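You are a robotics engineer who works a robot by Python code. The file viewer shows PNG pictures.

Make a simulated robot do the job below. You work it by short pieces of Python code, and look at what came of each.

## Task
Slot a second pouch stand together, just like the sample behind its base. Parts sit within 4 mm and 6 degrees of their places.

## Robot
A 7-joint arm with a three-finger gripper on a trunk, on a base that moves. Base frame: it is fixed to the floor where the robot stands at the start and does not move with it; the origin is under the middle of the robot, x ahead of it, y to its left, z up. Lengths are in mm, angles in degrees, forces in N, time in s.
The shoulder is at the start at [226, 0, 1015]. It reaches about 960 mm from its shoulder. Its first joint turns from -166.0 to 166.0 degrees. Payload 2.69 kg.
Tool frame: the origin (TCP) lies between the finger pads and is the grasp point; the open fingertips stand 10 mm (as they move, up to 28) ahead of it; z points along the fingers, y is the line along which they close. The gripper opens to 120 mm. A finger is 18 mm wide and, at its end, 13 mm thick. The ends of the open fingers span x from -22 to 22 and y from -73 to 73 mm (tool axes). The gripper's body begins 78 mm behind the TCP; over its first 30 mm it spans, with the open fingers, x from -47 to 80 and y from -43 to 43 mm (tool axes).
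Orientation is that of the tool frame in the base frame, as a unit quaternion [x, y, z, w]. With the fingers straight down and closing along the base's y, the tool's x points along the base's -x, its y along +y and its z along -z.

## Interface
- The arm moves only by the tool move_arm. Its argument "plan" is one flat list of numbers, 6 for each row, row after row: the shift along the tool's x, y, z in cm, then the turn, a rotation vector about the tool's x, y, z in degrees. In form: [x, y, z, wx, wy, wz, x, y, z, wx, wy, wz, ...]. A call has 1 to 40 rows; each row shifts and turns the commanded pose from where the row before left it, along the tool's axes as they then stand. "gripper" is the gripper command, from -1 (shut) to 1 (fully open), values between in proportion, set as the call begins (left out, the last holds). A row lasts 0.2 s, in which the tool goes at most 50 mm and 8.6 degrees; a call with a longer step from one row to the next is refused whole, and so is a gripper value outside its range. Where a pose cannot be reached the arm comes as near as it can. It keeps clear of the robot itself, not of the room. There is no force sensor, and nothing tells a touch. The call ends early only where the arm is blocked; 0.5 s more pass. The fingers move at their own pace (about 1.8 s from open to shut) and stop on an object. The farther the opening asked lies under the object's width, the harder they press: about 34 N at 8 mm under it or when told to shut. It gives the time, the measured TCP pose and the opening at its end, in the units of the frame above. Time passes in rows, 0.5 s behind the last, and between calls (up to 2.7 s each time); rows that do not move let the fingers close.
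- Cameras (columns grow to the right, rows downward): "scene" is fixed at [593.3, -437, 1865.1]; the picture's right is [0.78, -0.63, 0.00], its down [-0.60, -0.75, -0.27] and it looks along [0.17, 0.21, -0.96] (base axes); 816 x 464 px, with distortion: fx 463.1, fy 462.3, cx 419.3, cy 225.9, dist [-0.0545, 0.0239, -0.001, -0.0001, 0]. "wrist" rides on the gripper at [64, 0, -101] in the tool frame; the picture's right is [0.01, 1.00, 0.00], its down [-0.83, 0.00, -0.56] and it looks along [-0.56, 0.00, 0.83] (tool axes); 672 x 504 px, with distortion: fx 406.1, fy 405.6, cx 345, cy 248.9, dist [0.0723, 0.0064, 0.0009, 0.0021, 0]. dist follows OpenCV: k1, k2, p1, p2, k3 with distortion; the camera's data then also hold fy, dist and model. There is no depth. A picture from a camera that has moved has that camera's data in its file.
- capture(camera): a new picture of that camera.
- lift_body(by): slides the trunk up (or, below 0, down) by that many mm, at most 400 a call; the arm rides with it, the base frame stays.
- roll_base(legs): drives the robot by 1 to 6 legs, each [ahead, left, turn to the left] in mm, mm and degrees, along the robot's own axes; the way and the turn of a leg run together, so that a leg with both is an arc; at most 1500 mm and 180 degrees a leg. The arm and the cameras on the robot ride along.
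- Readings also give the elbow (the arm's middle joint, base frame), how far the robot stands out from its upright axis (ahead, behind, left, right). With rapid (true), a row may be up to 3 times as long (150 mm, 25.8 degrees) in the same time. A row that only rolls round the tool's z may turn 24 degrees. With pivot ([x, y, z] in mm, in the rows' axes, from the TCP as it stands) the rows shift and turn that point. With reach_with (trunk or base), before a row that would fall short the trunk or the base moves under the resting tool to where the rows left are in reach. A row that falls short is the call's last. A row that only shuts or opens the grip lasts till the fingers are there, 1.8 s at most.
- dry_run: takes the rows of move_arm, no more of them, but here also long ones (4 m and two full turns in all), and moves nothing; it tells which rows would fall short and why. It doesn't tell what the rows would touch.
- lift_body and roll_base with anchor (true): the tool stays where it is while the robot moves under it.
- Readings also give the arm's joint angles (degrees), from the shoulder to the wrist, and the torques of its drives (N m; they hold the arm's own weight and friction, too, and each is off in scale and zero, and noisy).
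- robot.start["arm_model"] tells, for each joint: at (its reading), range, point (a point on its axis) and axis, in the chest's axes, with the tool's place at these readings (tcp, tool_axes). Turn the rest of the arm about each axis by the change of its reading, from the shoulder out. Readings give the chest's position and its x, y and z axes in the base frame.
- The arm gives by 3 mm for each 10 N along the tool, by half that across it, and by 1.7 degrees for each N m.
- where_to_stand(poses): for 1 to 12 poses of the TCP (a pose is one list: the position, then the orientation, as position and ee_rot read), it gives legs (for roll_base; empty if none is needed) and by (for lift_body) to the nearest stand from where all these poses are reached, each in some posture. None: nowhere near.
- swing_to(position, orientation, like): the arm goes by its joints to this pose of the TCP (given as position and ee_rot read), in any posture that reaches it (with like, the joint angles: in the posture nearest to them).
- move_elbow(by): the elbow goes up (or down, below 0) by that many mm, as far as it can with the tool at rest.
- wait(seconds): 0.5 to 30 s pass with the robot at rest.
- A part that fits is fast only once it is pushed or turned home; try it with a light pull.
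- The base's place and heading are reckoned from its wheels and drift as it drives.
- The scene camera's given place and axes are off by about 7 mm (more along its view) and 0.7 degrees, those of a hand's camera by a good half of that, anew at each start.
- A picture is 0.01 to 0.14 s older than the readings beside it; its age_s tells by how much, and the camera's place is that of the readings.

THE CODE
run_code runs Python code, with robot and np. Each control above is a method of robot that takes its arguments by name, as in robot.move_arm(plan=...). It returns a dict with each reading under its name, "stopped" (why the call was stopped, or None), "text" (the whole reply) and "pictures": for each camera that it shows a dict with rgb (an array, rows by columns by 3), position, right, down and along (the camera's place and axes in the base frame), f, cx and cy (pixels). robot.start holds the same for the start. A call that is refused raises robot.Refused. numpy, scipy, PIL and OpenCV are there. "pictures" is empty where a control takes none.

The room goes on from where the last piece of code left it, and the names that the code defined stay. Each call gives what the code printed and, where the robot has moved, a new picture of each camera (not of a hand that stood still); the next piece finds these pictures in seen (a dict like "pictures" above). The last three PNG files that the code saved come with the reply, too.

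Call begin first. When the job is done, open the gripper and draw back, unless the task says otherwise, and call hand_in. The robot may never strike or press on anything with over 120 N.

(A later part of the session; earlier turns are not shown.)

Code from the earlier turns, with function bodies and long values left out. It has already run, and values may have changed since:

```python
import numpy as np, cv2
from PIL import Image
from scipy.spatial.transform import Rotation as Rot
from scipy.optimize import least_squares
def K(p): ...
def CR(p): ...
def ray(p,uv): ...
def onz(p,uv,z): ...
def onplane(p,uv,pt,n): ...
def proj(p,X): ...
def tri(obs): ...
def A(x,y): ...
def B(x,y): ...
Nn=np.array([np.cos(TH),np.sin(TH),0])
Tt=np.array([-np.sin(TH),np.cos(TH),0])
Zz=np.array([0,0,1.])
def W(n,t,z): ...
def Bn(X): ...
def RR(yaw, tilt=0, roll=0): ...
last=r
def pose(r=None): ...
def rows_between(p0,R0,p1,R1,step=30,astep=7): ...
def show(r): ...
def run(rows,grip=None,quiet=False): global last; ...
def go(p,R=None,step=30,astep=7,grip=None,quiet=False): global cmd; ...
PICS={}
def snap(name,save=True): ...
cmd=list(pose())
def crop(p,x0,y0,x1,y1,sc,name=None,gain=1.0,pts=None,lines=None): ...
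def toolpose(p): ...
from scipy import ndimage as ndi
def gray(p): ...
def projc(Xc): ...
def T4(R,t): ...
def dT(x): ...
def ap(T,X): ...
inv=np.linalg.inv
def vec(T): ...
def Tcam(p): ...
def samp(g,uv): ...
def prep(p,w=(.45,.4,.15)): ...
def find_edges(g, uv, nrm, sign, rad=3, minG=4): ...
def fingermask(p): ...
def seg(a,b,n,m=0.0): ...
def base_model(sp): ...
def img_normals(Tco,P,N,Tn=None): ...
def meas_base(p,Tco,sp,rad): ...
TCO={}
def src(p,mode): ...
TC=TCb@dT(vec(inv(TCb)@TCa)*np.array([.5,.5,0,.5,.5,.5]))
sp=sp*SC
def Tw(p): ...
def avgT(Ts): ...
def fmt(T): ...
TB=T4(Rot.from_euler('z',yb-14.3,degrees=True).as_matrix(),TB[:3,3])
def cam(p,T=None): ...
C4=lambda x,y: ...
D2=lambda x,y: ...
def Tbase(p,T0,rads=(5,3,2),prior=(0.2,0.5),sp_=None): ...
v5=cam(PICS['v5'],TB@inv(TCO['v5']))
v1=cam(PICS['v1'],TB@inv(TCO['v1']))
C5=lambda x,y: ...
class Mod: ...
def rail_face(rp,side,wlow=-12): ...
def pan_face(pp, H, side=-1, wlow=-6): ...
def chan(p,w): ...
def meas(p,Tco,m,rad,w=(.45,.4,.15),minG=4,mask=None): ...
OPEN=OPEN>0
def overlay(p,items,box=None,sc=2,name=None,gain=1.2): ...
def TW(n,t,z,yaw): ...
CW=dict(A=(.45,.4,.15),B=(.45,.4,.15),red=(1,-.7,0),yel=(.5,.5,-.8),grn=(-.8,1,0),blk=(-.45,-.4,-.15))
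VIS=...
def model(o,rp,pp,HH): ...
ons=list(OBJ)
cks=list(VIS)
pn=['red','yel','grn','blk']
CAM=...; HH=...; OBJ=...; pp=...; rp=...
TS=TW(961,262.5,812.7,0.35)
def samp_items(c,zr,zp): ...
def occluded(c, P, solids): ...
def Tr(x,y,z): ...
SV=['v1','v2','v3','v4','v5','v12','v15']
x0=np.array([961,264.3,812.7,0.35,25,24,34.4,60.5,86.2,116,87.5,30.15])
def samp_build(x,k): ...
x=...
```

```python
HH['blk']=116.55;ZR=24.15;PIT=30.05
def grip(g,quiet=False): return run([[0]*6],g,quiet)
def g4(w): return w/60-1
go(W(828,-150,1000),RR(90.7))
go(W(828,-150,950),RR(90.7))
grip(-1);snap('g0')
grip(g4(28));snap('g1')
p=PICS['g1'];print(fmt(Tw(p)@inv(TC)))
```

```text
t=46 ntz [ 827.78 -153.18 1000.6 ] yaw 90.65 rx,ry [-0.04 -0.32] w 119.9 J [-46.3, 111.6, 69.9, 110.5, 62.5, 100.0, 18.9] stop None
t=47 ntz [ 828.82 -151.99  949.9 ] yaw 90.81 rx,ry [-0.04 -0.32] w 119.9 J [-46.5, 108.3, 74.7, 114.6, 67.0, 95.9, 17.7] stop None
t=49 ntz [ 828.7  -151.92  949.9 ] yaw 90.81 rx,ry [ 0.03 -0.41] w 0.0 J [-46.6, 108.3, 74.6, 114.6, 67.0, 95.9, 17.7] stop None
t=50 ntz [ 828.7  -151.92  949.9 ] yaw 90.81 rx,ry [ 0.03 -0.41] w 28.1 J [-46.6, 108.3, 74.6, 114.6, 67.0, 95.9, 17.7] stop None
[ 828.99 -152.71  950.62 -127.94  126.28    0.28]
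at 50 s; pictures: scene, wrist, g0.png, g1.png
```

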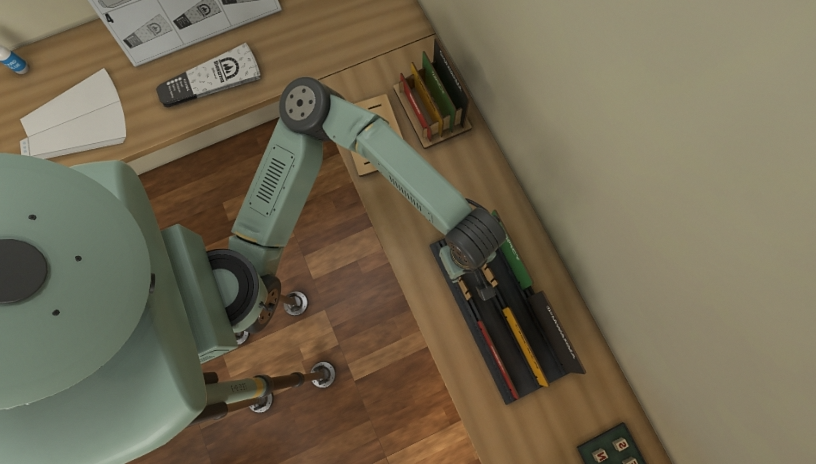

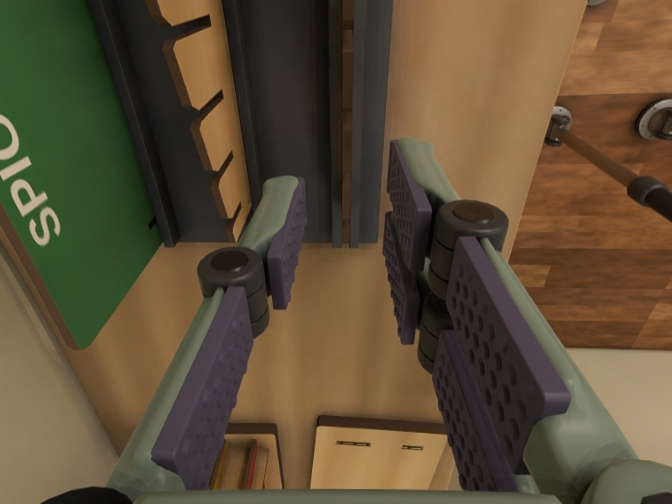

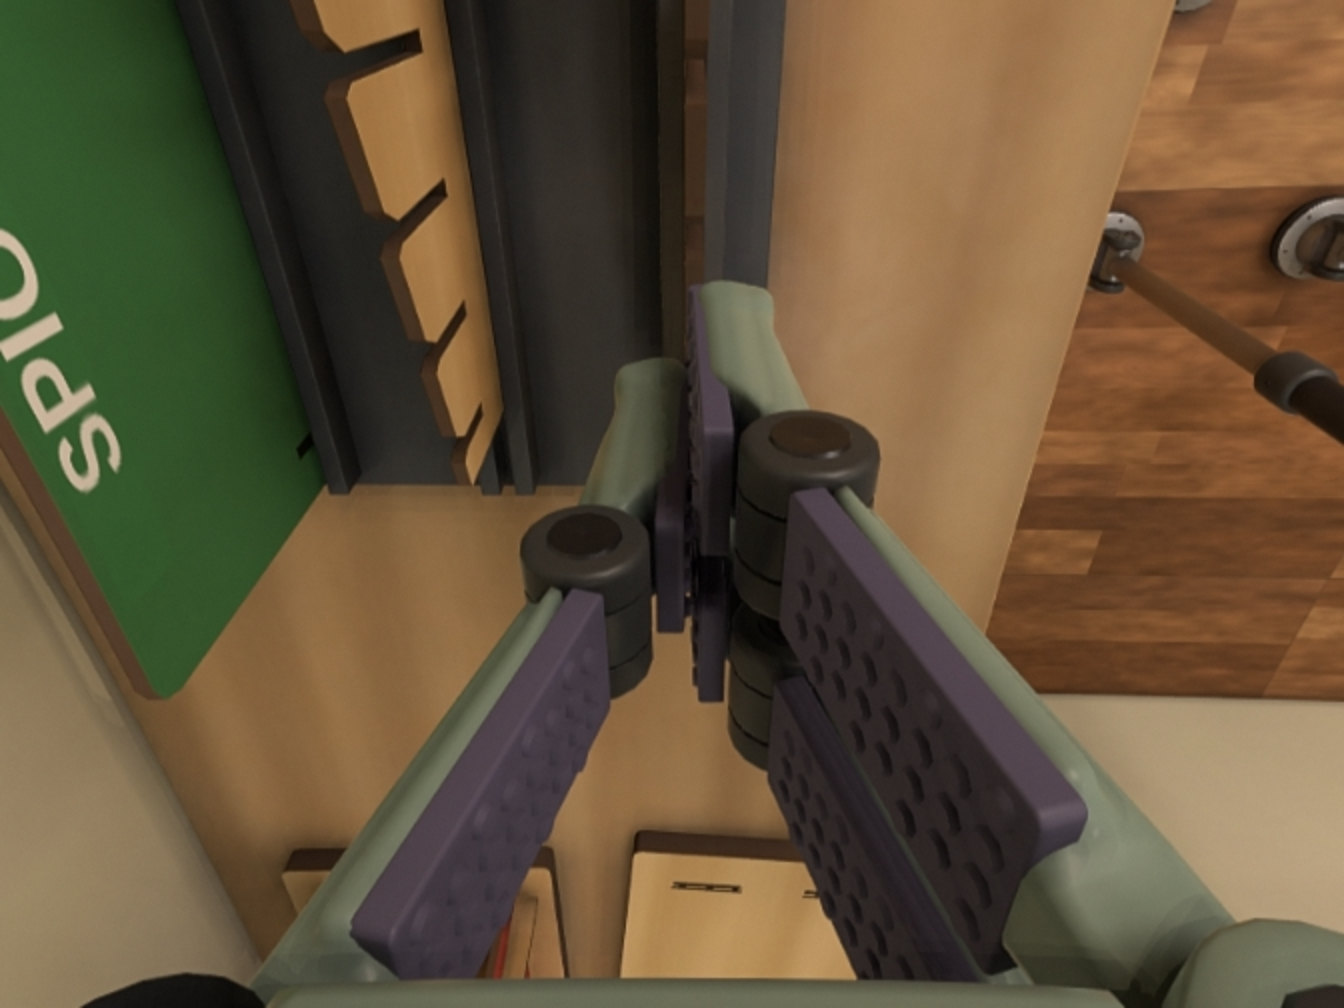

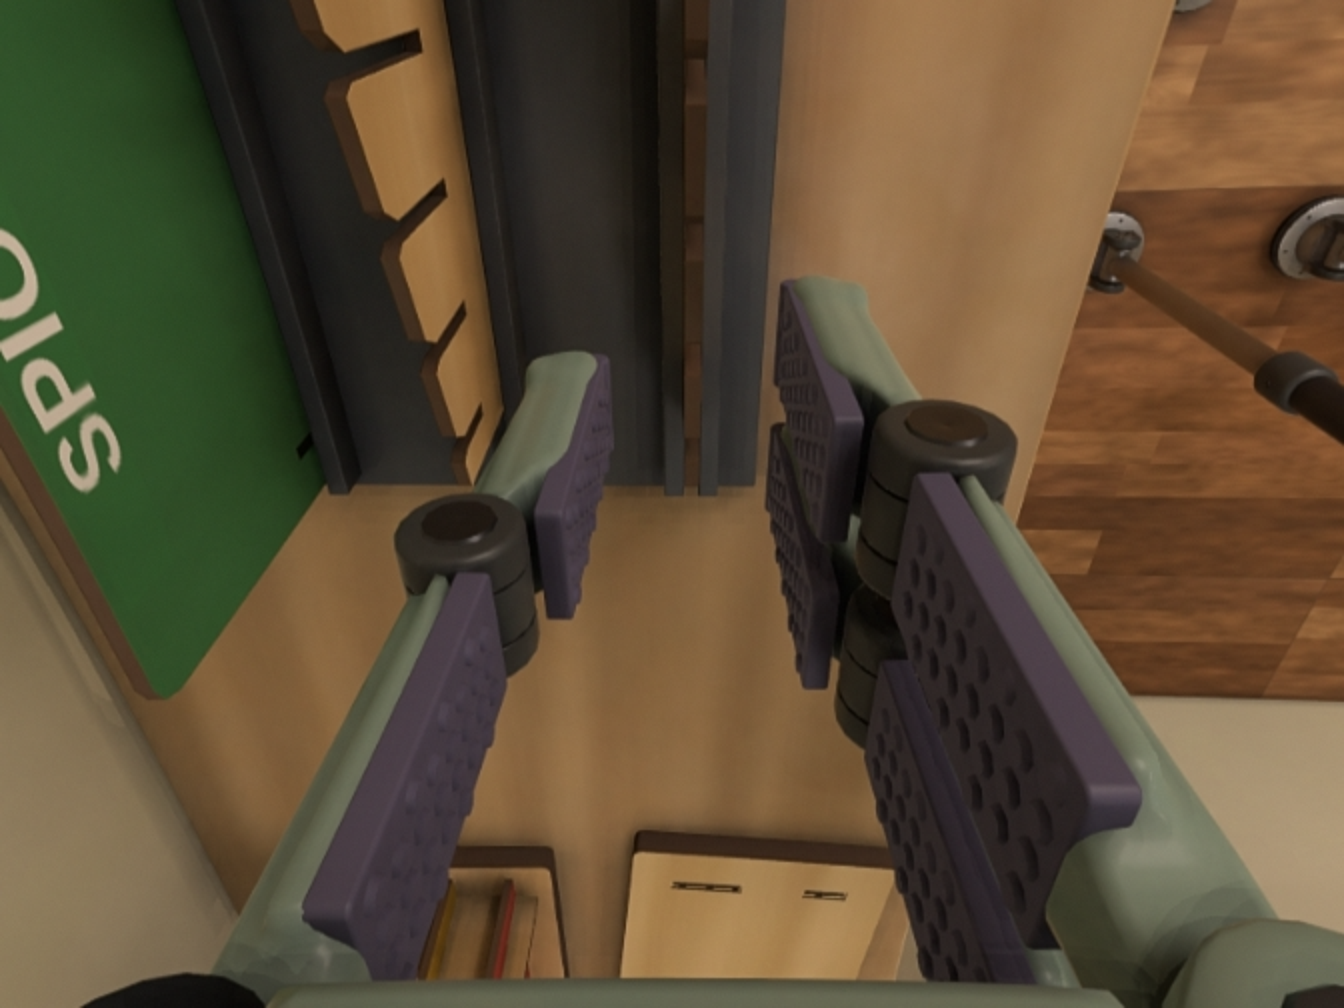

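```python
ct=cam(PICS['g0'],TC)
for nm,q,x_ in[('tipR',(700,286),22),('topR',(716,432),22),('tipL',(686,366),9),('topL',(670,510),9),('topLfar',(670,630),-9),('topRfar',(710,700),-22)]:
    print(nm,onplane(ct,D2(*q),[x_,0,0],np.array([1.,0,0])))
ct=cam(PICS['g1'],TC)
for nm,q,x_ in[('tipR',(781,283),22),('topR',(836,420),22),('tipL',(609,358),9),('topL',(561,515),9),('knuckleR',(1016,445),22),('knuckleL',(396,540),9)]:
    print(nm,onplane(ct,D2(*q),[x_,0,0],np.array([1.,0,0])))
def fitpose(p,T0,items,rads=(4,3,2),sig=(1.5,1.5,1.5,.3,.3,.3),mask=None,verbose=True):
    # T0: world->camera prior ; items: (Tobj, model, channel, minG)
    T=T0
    for rad in rads:
        M=[meas(p,T@it[0],it[1],rad,it[2],it[3],mask) for it in items]
        def res(x):
            out=[]
            for it,(e,n,ok) in zip(items,M):
                d=np.sum((projc(ap(dT(x)@T0@it[0],it[1].P[ok]))-e[ok])*n[ok],1)/0.4
                out.append(np.sign(d)*np.sqrt(np.log1p(d*d)))
            return np.r_[np.concatenate(out),x/np.array(sig)]
        f=least_squares(res,vec(T@inv(T0)));T=dT(f.x)@T0
    if verbose: print('fit',f.x,[int(m[2].sum()) for m in M],'med %.2f'%np.median(np.abs(f.fun)*.4))
    return T
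def gmask(p):
    im=p['rgb'].astype(float);r_,g_,b_=im[...,0],im[...,1],im[...,2]
    m=((b_>1.2*g_)&(r_>1.08*g_)&(b_>45))|((g_>r_*1.0)&(g_>b_*1.1)&(g_<r_*1.25)&(g_>60))
    m=ndi.binary_opening(m,iterations=2);m=ndi.binary_dilation(m,iterations=5);m[485:]=1
    return m
def rackitems(os_): return [(OBJ[o],model(o,rp,pp,HH),CW[o],5) for o in os_]
p=PICS['g1'];T=fitpose(p,inv(Tw(p)),rackitems(['B','grn']),mask=gmask(p))
def tshow(Tt_,lab=''):
    R=Tt_[:3,:3];yaw=np.degrees(np.arctan2(-Bn(R[:,1])[0],Bn(R[:,1])[1]));rv=Rot.from_matrix(RR(yaw).T@R).as_rotvec(degrees=True)
    print(lab,'ntz',Bn(Tt_[:3,3]),'yaw %.2f'%yaw,'rx,ry',rv[:2])
tshow(inv(T)@inv(TC))
overlay(p,[(T@OBJ['B'],rail_face(rp,-1)),(T@OBJ['grn'],pan_face(pp,HH['grn'])),(T@OBJ['A'],rail_face(rp,-1)),(T@OBJ['A'],rail_face(rp,1))],(100,0,420,280),4,'a.png',1.4);
```

```text
tipR [22.    1.43 22.82]
topR [ 22.     2.78 -24.42]
tipL [ 9.   -0.73 21.43]
topL [  9.    -2.47 -20.69]
topLfar [ -9.    -2.59 -22.61]
topRfar [-22.     2.94 -22.81]
tipR [22.   14.31 24.29]
topR [ 22.    16.33 -21.55]
tipL [  9.   -13.72  24.47]
topL [  9.   -15.65 -21.85]
knuckleR [ 22.    34.39 -27.1 ]
knuckleL [  9.   -33.85 -27.  ]
fit [-0. -0. -0.  0. -0.  0.] [54, 32] med 0.42
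 ntz [ 828.99 -152.71  950.62] yaw 90.75 rx,ry [ 0.04 -0.3 ]
at 50 s; pictures: a.png
```

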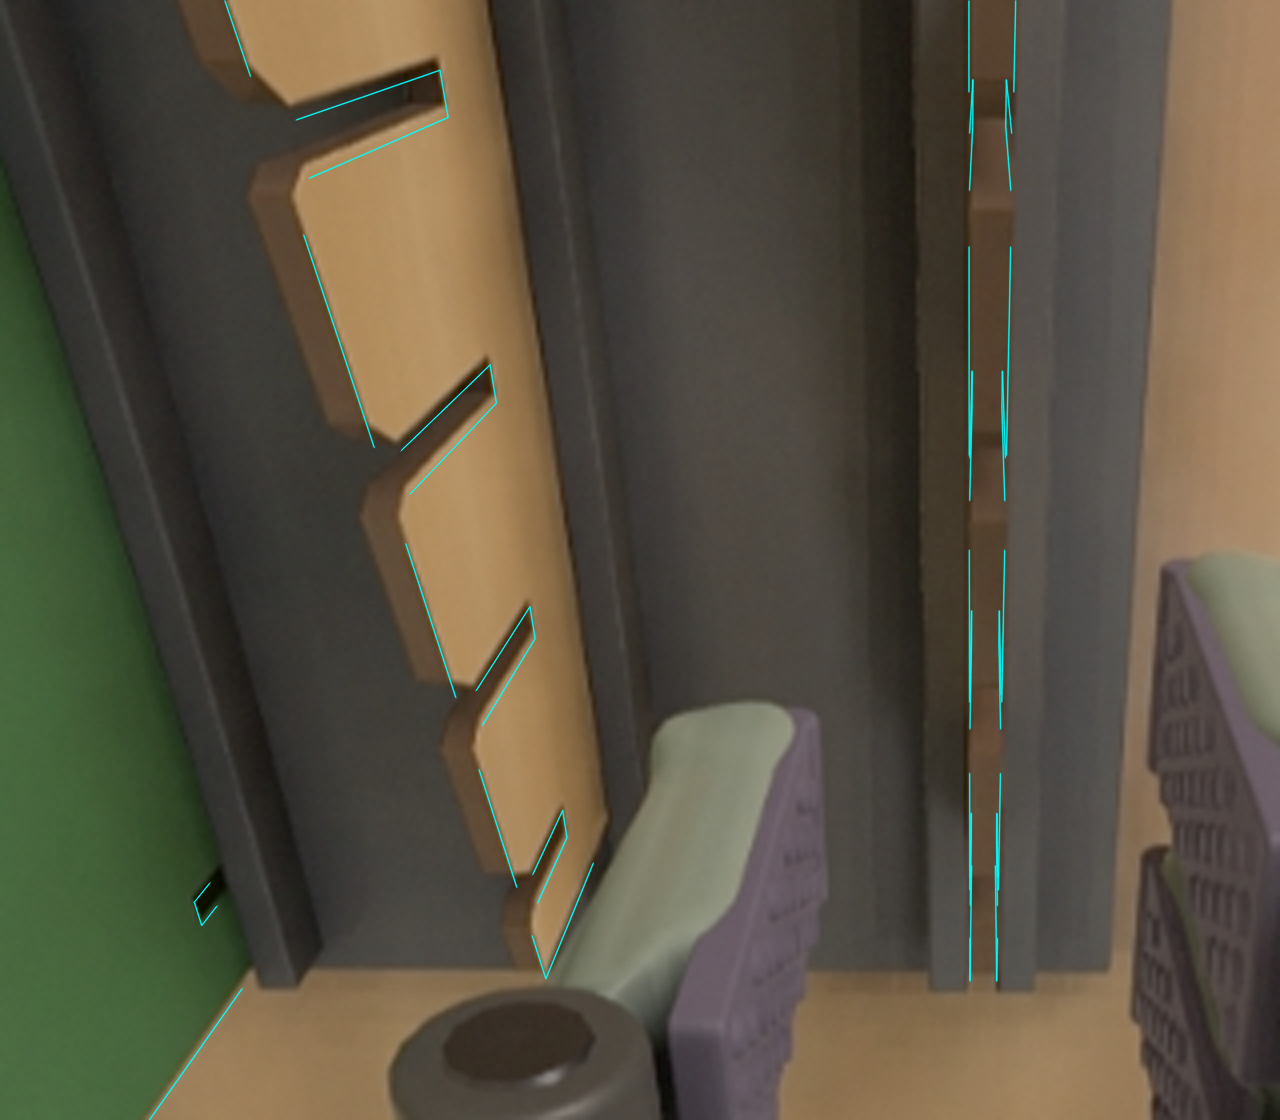

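```python
def rob(d): 
    d=d/0.4;return np.sign(d)*np.sqrt(np.log1p(d*d))
def fitpose(p,T0,items,rads=(5,3,2),sig=(1.5,1.5,1.5,.3,.3,.3),mask=None,verbose=True):
    xc=np.zeros(6)
    for rad in rads:
        T=dT(xc)@T0
        M=[meas(p,T@it[0],it[1],rad,it[2],it[3],mask) for it in items]
        for it,m in zip(items,M):
            if len(it)>4: m[2][:]&=it[4]
        sc=max(1,rad/2.)
        def res(x):
            x=x+xc;out=[]
            for it,(e,n,ok) in zip(items,M):
                out.append(rob(np.sum((projc(ap(dT(x)@T0@it[0],it[1].P[ok]))-e[ok])*n[ok],1)/sc))
            return np.r_[np.concatenate(out),x/np.array(sig)]
        f=least_squares(res,np.zeros(6));xc=xc+f.x
    if verbose: print('fit',xc,[int(m[2].sum()) for m in M],'med %.2f'%np.median(np.abs(f.fun)*.4))
    return dT(xc)@T0
T=fitpose(p,inv(Tw(p)),rackitems(['B','grn']),mask=gmask(p))
tshow(inv(T)@inv(TC))
overlay(p,[(T@OBJ['B'],rail_face(rp,-1)),(T@OBJ['grn'],pan_face(pp,HH['grn'])),(T@OBJ['A'],rail_face(rp,-1)),(T@OBJ['A'],rail_face(rp,1))],(100,0,420,280),4,'a.png',1.4);
```

```text
fit [ 0.48 -0.81 -0.78  0.03 -0.09 -0.08] [81, 33] med 0.07
 ntz [ 829.25 -151.53  950.46] yaw 90.73 rx,ry [-0.08 -0.33]
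at 50 s; pictures: a.png
```

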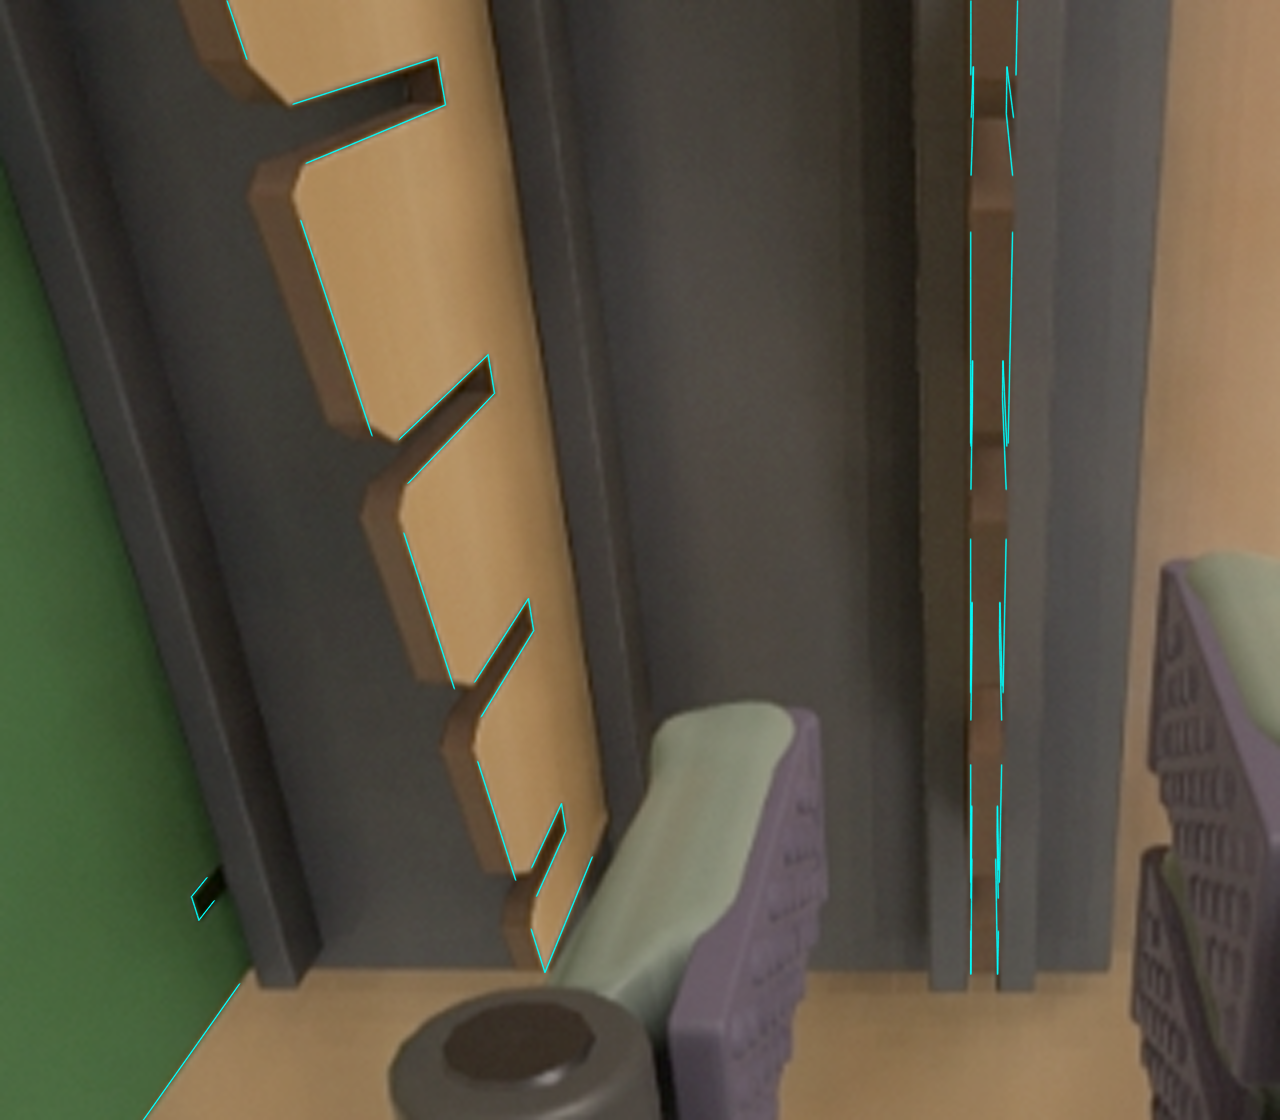

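```python
def Tcmd(): return T4(cmd[1],cmd[0])
def goT(T,**kw): return go(T[:3,3],T[:3,:3],**kw)
def corr(Tdes,Tmeas,**kw): return goT(Tdes@inv(Tmeas)@Tcmd(),**kw)
def err(Tdes,Tm): return vec(inv(Tdes)@Tm)
GR=T4(np.diag([1.,-1,-1]),[5,0,22])   # tool in rail frame
OBJ['A']=TW(828.56,-152.97,844.2,-89.3);OBJ['B']=TW(890.75,-152.19,844.2,-89.3)
Td=OBJ['A']@GR;tshow(Td,'want')
corr(Tr(0,0,45)@Td,inv(T)@inv(TC),step=15)
p=snap('a1',0);T=fitpose(p,inv(Tw(p)),rackitems(['B']),mask=gmask(p));print(err(Tr(0,0,45)@Td,inv(T)@inv(TC)))
corr(Td,inv(T)@inv(TC),step=10)
p=snap('a2',0);T=fitpose(p,inv(Tw(p)),rackitems(['B']),mask=gmask(p));print(err(Td,inv(T)@inv(TC)))
overlay(p,[(T@OBJ['B'],rail_face(rp,-1)),(T@OBJ['grn'],pan_face(pp,HH['grn'])),(T@OBJ['A'],rail_face(rp,-1)),(T@OBJ['A'],rail_face(rp,1))],(0,0,460,380),3,'a.png',1.4);
```

```text
want ntz [ 828.62 -157.97  866.2 ] yaw 90.70 rx,ry [0. 0.]
t=51 ntz [ 827.83 -158.23  910.1 ] yaw 90.81 rx,ry [ 0.03 -0.41] w 28.1 J [-45.8, 106.0, 78.9, 117.3, 70.9, 92.6, 15.9] stop None
fit [-0.12 -0.72 -0.57  0.06 -0.09 -0.03] [74] med 0.05
[-0.27  0.77  0.89 -0.   -0.44 -0.1 ]
t=52 ntz [ 827.83 -158.64  867.7 ] yaw 90.81 rx,ry [0.13 0.39] w 28.1 J [-46.1, 102.9, 83.5, 119.7, 75.8, 88.7, 15.1] stop None
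fit [-0.04  0.24 -0.97  0.03  0.05  0.05] [77] med 0.07
[ 0.23  0.23 -0.31  0.24  0.31 -0.05]
at 52 s; pictures: scene, wrist, a.png
```

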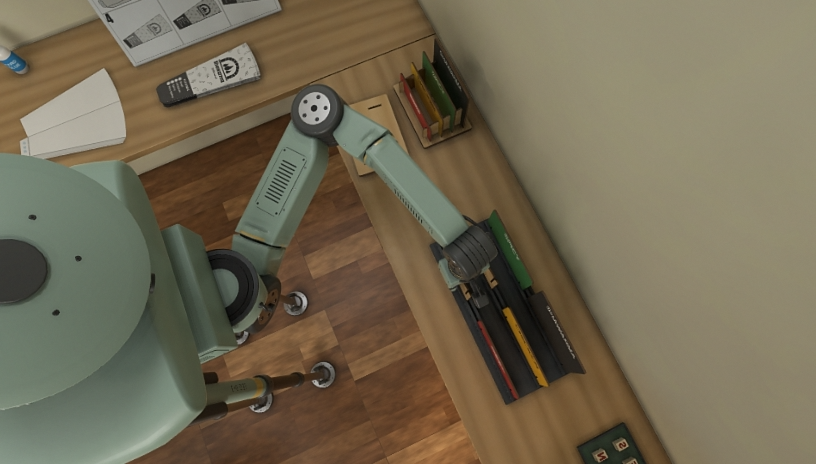

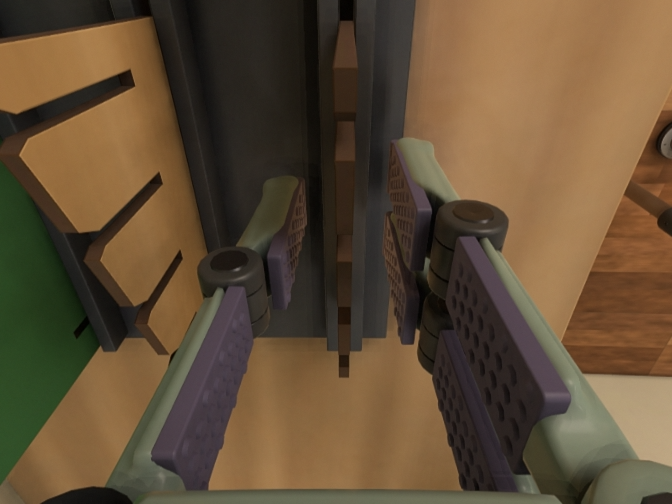

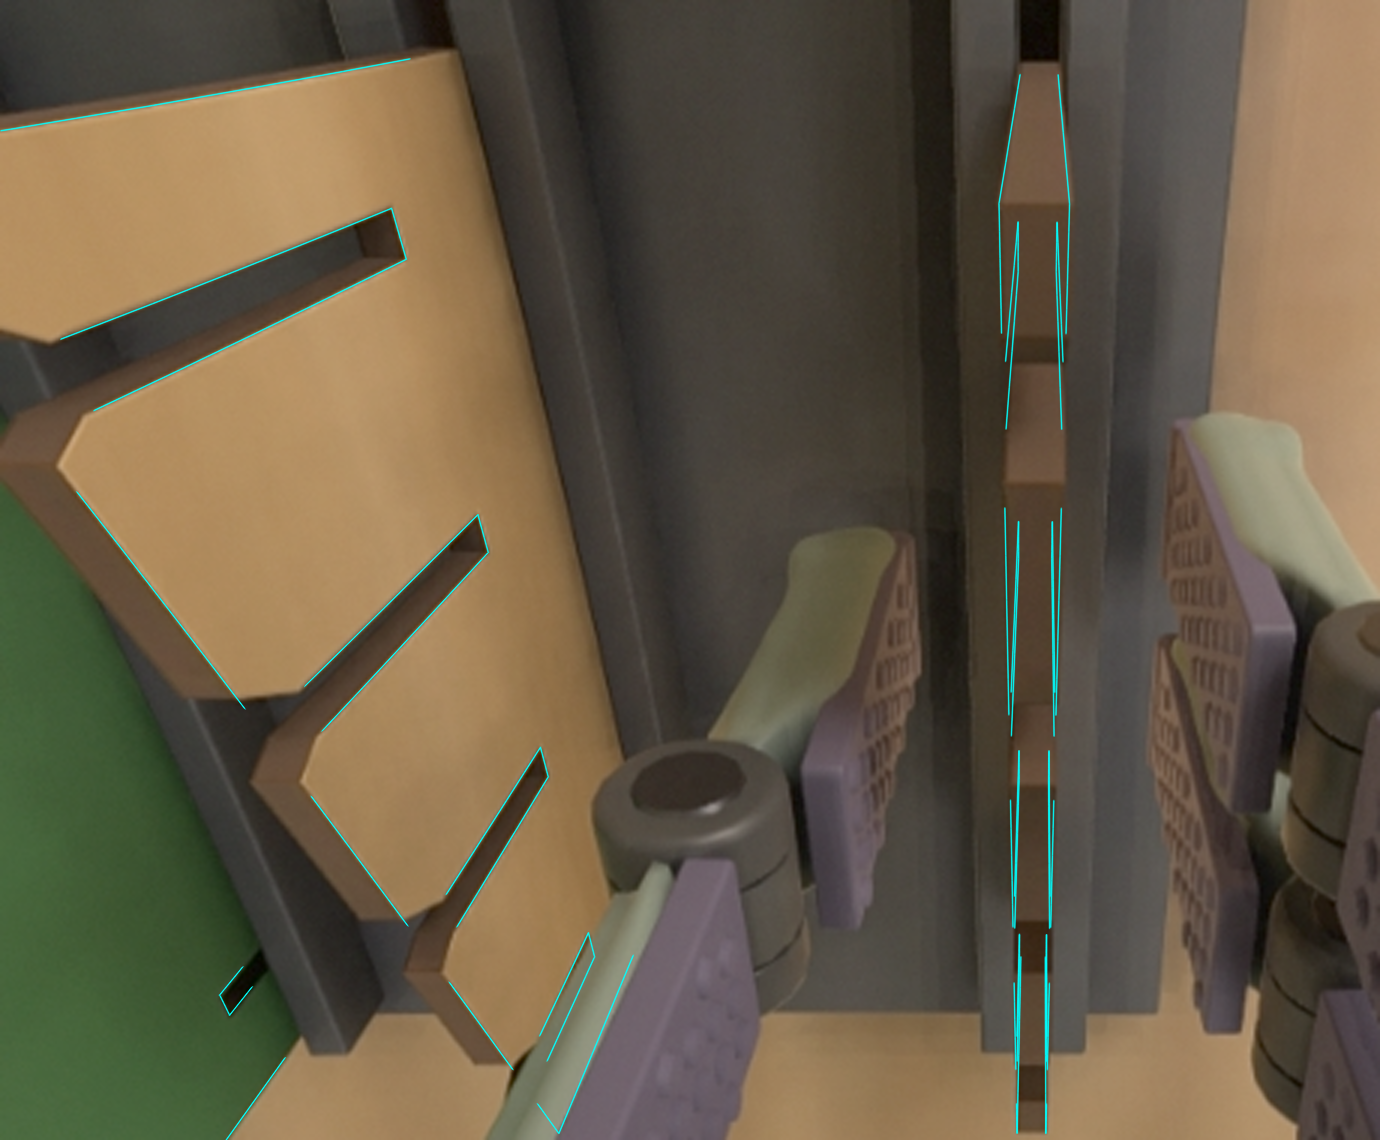

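```python
Ta2=T
def rail_edge(rp,th=3.75):
    L2,pit,sw,h0,k,_=rp;m=Mod();h=lambda u:h0+k*u;cs=np.array([-1.5,-.5,.5,1.5])*pit
    for s_ in(1,-1):
        v=s_*th/2
        m.add((L2,v,-ZR),(L2,v,h(L2)),16,(0,s_,0),0,3,1)
        for a,b,n in[(-L2,cs[0]-4.5,2),(cs[0]+4.5,cs[1]-6,5),(cs[1]+4.5,cs[2]-6,8),(cs[2]+4.5,cs[3]-6,12),(cs[3]+6,L2,5)]:
            m.add((a,v,h(a)),(b,v,h(b)),n,(0,s_,0),0,1,2)
    m.add((L2,-1.2,h(L2)),(L2,1.2,h(L2)),5,(1,0,0),0,0.1,3)
    m.add((L2,-1.,-ZR),(L2,1.,-ZR),4,(1,0,0),0,0.1,4)
    for c in cs[2:]:
        u=c-4.2;m.add((u,-1.1,h(u)),(u,1.1,h(u)),4,(1,0,0),0,0.1,5)
    return m.done()
RE=rail_edge(rp)
grip(-1)
p=snap('a3',0);T=fitpose(p,inv(Tw(p)),rackitems(['B']),mask=gmask(p));print(err(Td,inv(T)@inv(TC)));Ta3=T
a=overlay(PICS['a2'],[(Ta2@OBJ['A'],RE)],(300,0,400,260),5,None,1.5)
b=overlay(p,[(T@OBJ['A'],RE)],(300,0,400,260),5,None,1.5)
Image.fromarray(np.hstack([a,b,crop(p,300,0,400,260,5,None,1.5)])).save('a.png')
print(last['joint torques'])
```

```text
t=54 ntz [ 827.91 -158.52  867.7 ] yaw 90.81 rx,ry [0.13 0.39] w 4.1 J [-46.1, 102.9, 83.5, 119.7, 75.8, 88.7, 15.2] stop None
fit [-0.03 -0.12 -0.95  0.    0.06  0.02] [90] med 0.06
[-0.08  0.11 -0.48  0.24  0.34 -0.03]
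[-0.11, 12.53, -11.45, -1.47, 0.04, -0.02, 0.05]
at 54 s; pictures: scene, wrist, a.png
```

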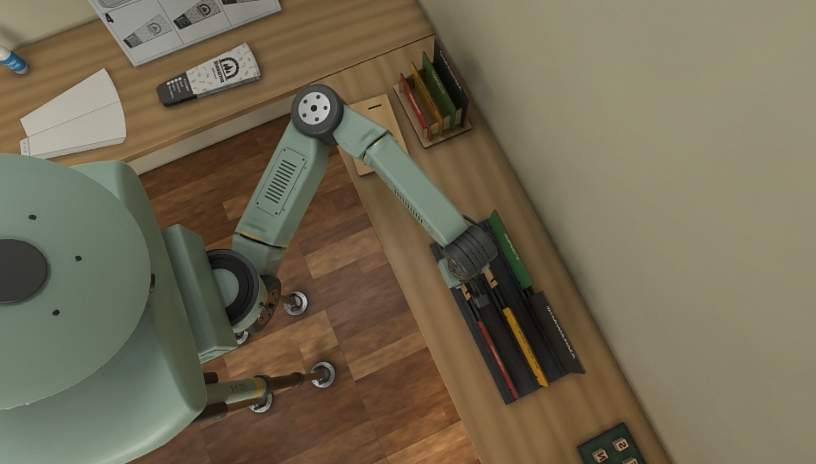

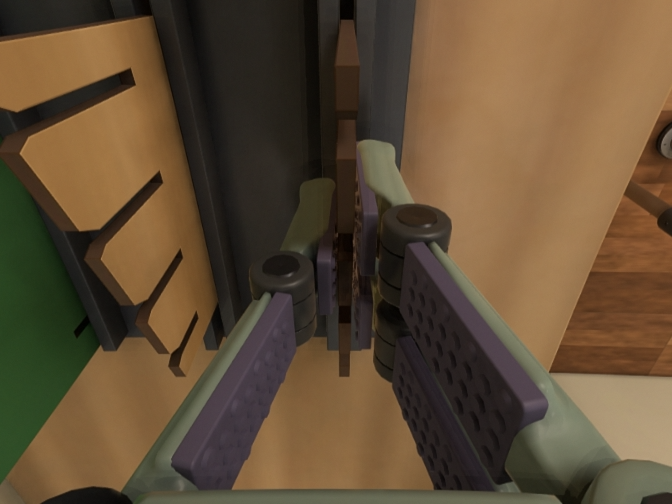

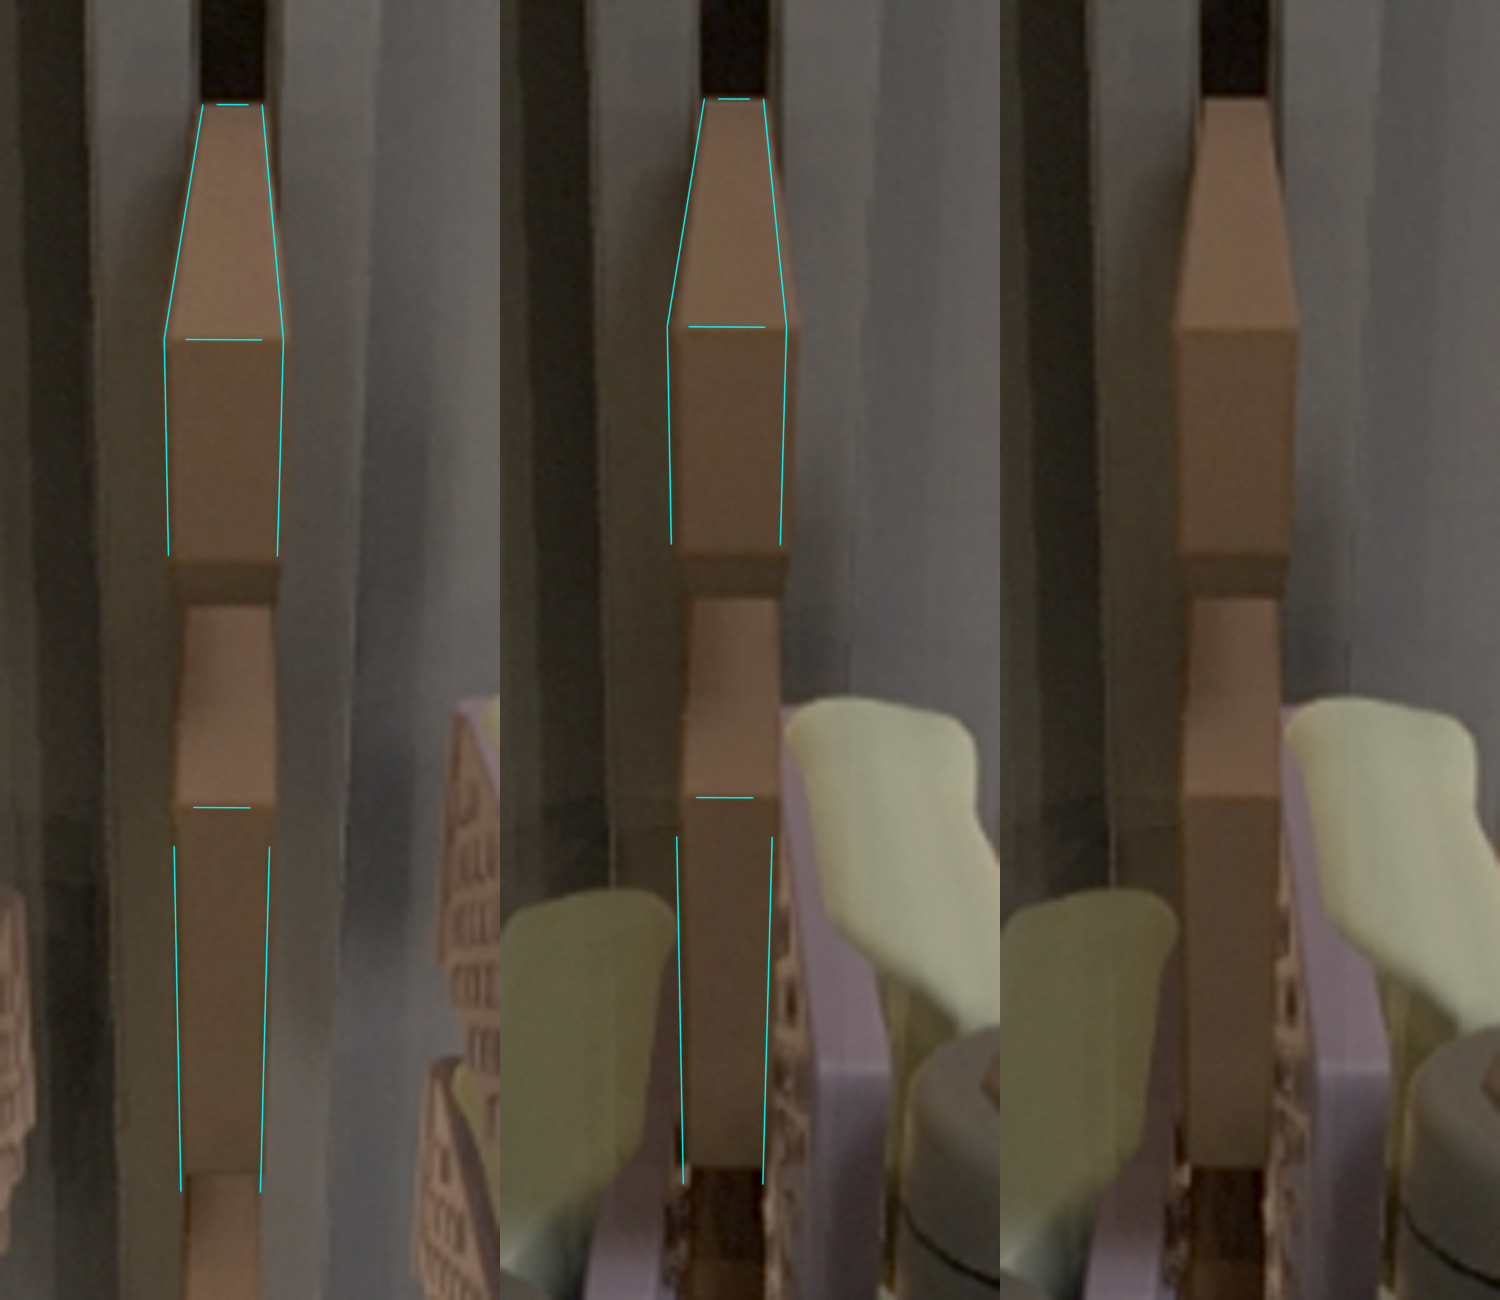

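```python
THA=Ta3@OBJ['A']   # part in camera frame
go(cmd[0]+[0,0,30],step=6)
go(cmd[0]+[0,0,70],step=20)
p=snap('a4',0)
go(W(800,60,970),RR(135),step=30)
TgA=TB@Tr(0,70.26,ZR)
Td=Tr(0,0,50)@TgA@inv(THA)@inv(TC);tshow(Td,'want')
goT(Tr(0,0,40)@Td,step=30)
goT(Td,step=15)
p=snap('a5',0)
T,n_,md=Tbase(p,inv(Tw(p))@TB);print(n_,md,vec(T@inv(inv(Tw(p))@TB)))
overlay(p,[(THA,RE)],name='a.png');
```

```text
t=55 ntz [ 828.49 -158.78  897.8 ] yaw 90.81 rx,ry [0.13 0.39] w 4.1 J [-46.2, 104.9, 80.2, 118.3, 72.4, 91.0, 15.8] stop None
t=56 ntz [ 828.76 -159.02  966.5 ] yaw 90.81 rx,ry [0.13 0.39] w 4.1 J [-45.8, 109.5, 73.1, 113.3, 65.4, 96.5, 17.5] stop None
t=58 ntz [800.57  57.63 972.5 ] yaw 134.71 rx,ry [ 0.4  -0.23] w 4.1 J [-79.3, 108.1, 69.4, 118.1, 64.5, 98.8, 1.4] stop None
want ntz [805.79 324.79 909.37] yaw 175.16 rx,ry [0.24 0.34]
t=61 ntz [804.98 321.7  952.3 ] yaw 175.08 rx,ry [0.66 0.47] w 4.1 J [-92.0, 105.0, 79.1, 91.4, 75.1, 99.7, 2.9] stop None
t=62 ntz [806.85 321.25 913.8 ] yaw 175.08 rx,ry [0.66 0.47] w 4.1 J [-92.7, 102.2, 81.8, 94.1, 77.8, 96.5, 2.1] stop None
96 0.05584741563647308 [ 0.54  0.53 -0.59  0.02  0.04  0.03]
at 62 s; pictures: scene, wrist, a.png
```

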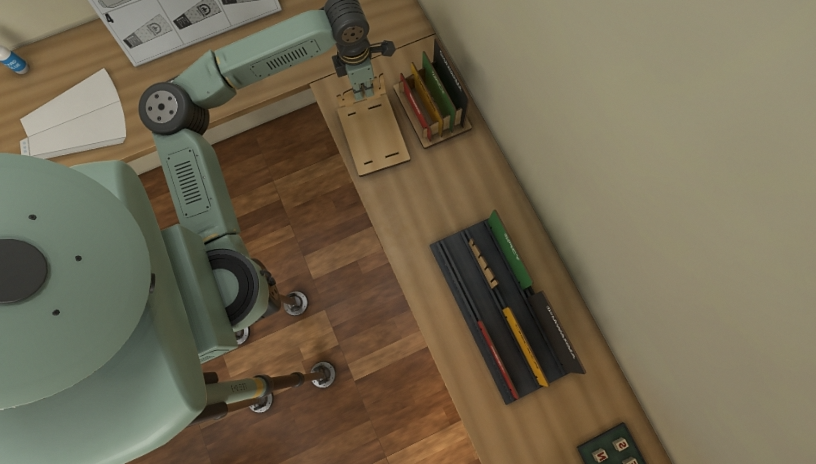

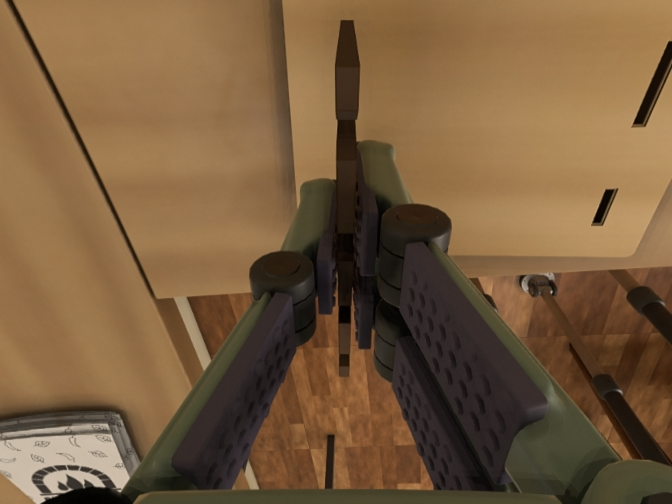

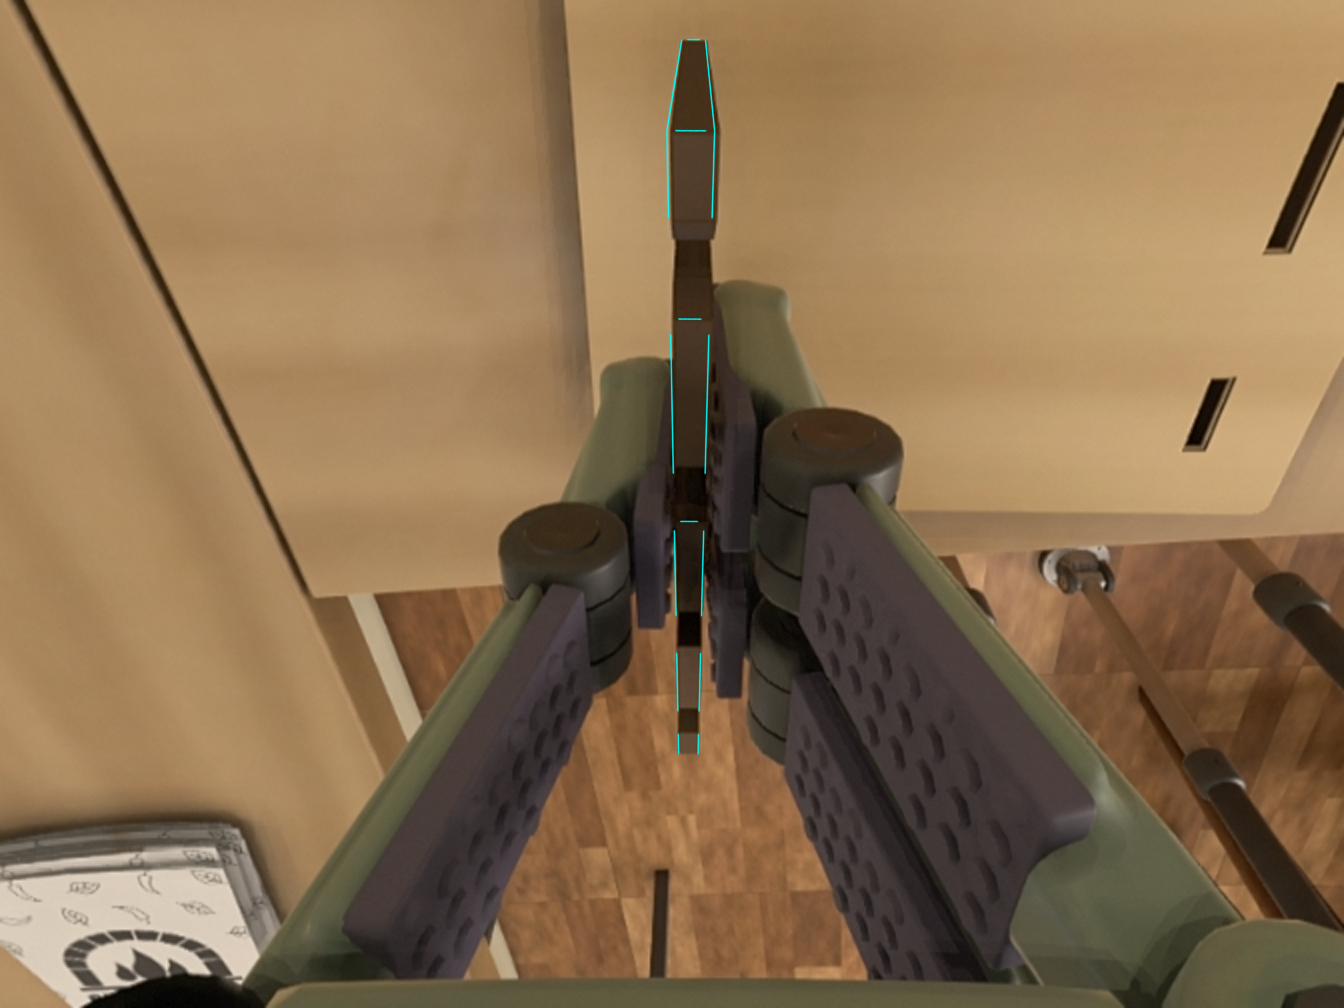

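```python
RE=rail_edge(rp,4.0)
def fit_hand(p,TH0,m,w=(.45,.4,.15),sig=(.5,.7,.4,.4,.3,.4),rads=(4,2.5,2),sel=None,minG=2.5):
    xc=np.zeros(6)
    for rad in rads:
        e,n,ok=meas(p,TH0@dT(xc),m,rad,w,minG)
        if sel is not None: ok&=sel
        sc=max(1,rad/2.)
        f=least_squares(lambda x:np.r_[rob(np.sum((projc(ap(TH0@dT(x+xc),m.P[ok]))-e[ok])*n[ok],1)/sc),(x+xc)/np.array(sig)],np.zeros(6));xc=xc+f.x
    d=np.sum((projc(ap(TH0@dT(xc),m.P))-e)*n,1)
    print('hand',xc,int(ok.sum()),{int(t):round(float(np.median(d[ok&(m.I==t)])),2) for t in np.unique(m.I[ok])})
    return TH0@dT(xc)
selR=~((RE.I==2)&(RE.P[:,0]<42)&(RE.P[:,0]>-18))
THA2=fit_hand(p,THA,RE,sel=selR)
print('in tool',vec(GR@TC@THA2))
def railerr(Tcb,TH,v): return vec(inv(Tr(0,v,ZR))@inv(Tcb)@TH)
print('err',railerr(T,THA2,70.26))
def servo(Tcb,TH,Tpart_b,**kw):
    Tm=TB@inv(Tcb)@inv(TC);Td=TB@Tpart_b@inv(TH)@inv(TC)
    return corr(Td,Tm,**kw)
servo(T,THA2,Tr(0,70.26,ZR+30),step=8)
p=snap('a6',0);T,n_,md=Tbase(p,inv(Tw(p))@TB);print(n_,md,vec(T@inv(inv(Tw(p))@TB)));print('err',railerr(T,THA2,70.26))
def base_lines():
    m=Mod();Lu,Lv,u0,u1,u2,u3,vs,w,d=sp
    for sg in(1,-1):
        m.add((sg*Lu/2,-Lv/2,0),(sg*Lu/2,Lv/2,0),40,(sg,0,0),-1,8);m.add((-Lu/2,sg*Lv/2,0),(Lu/2,sg*Lv/2,0),30,(0,sg,0),-1,8)
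        for a,b in((u0,u1),(u2,u3)):
            for s2 in(1,-1): m.add((a,sg*vs+s2*w/2,-d),(b,sg*vs+s2*w/2,-d),8,(0,s2,0),1,2,1)
            for c,s2 in((a,-1),(b,1)): m.add((c,sg*vs-w/2,-d),(c,sg*vs+w/2,-d),2,(s2,0,0),1,1.7,1)
    return m.done()
BL=base_lines()
overlay(p,[(THA2,RE),(T,BL)],name='a.png');
```

```text
hand [-0.13 -0.06 -0.16  0.16 -0.13 -0.12] 73 {1: -0.02, 2: 0.01, 3: 0.16, 4: 0.01, 5: -0.04}
in tool [-0.19 -0.04 -0.61 -0.08  0.21 -0.14]
err [ 0.7  -1.77 53.23  0.61 -0.23 -0.23]
t=63 ntz [805.84 324.39 888.5 ] yaw 175.07 rx,ry [0.19 0.43] w 4.1 J [-92.8, 100.4, 83.7, 94.5, 79.3, 95.0, 2.3] stop None
58 0.05247156854805119 [ 0.79  0.62 -0.66  0.31 -0.08 -0.  ]
err [ 0.67  0.49 28.85  0.07  0.1  -0.24]
at 63 s; pictures: scene, wrist, a.png
```

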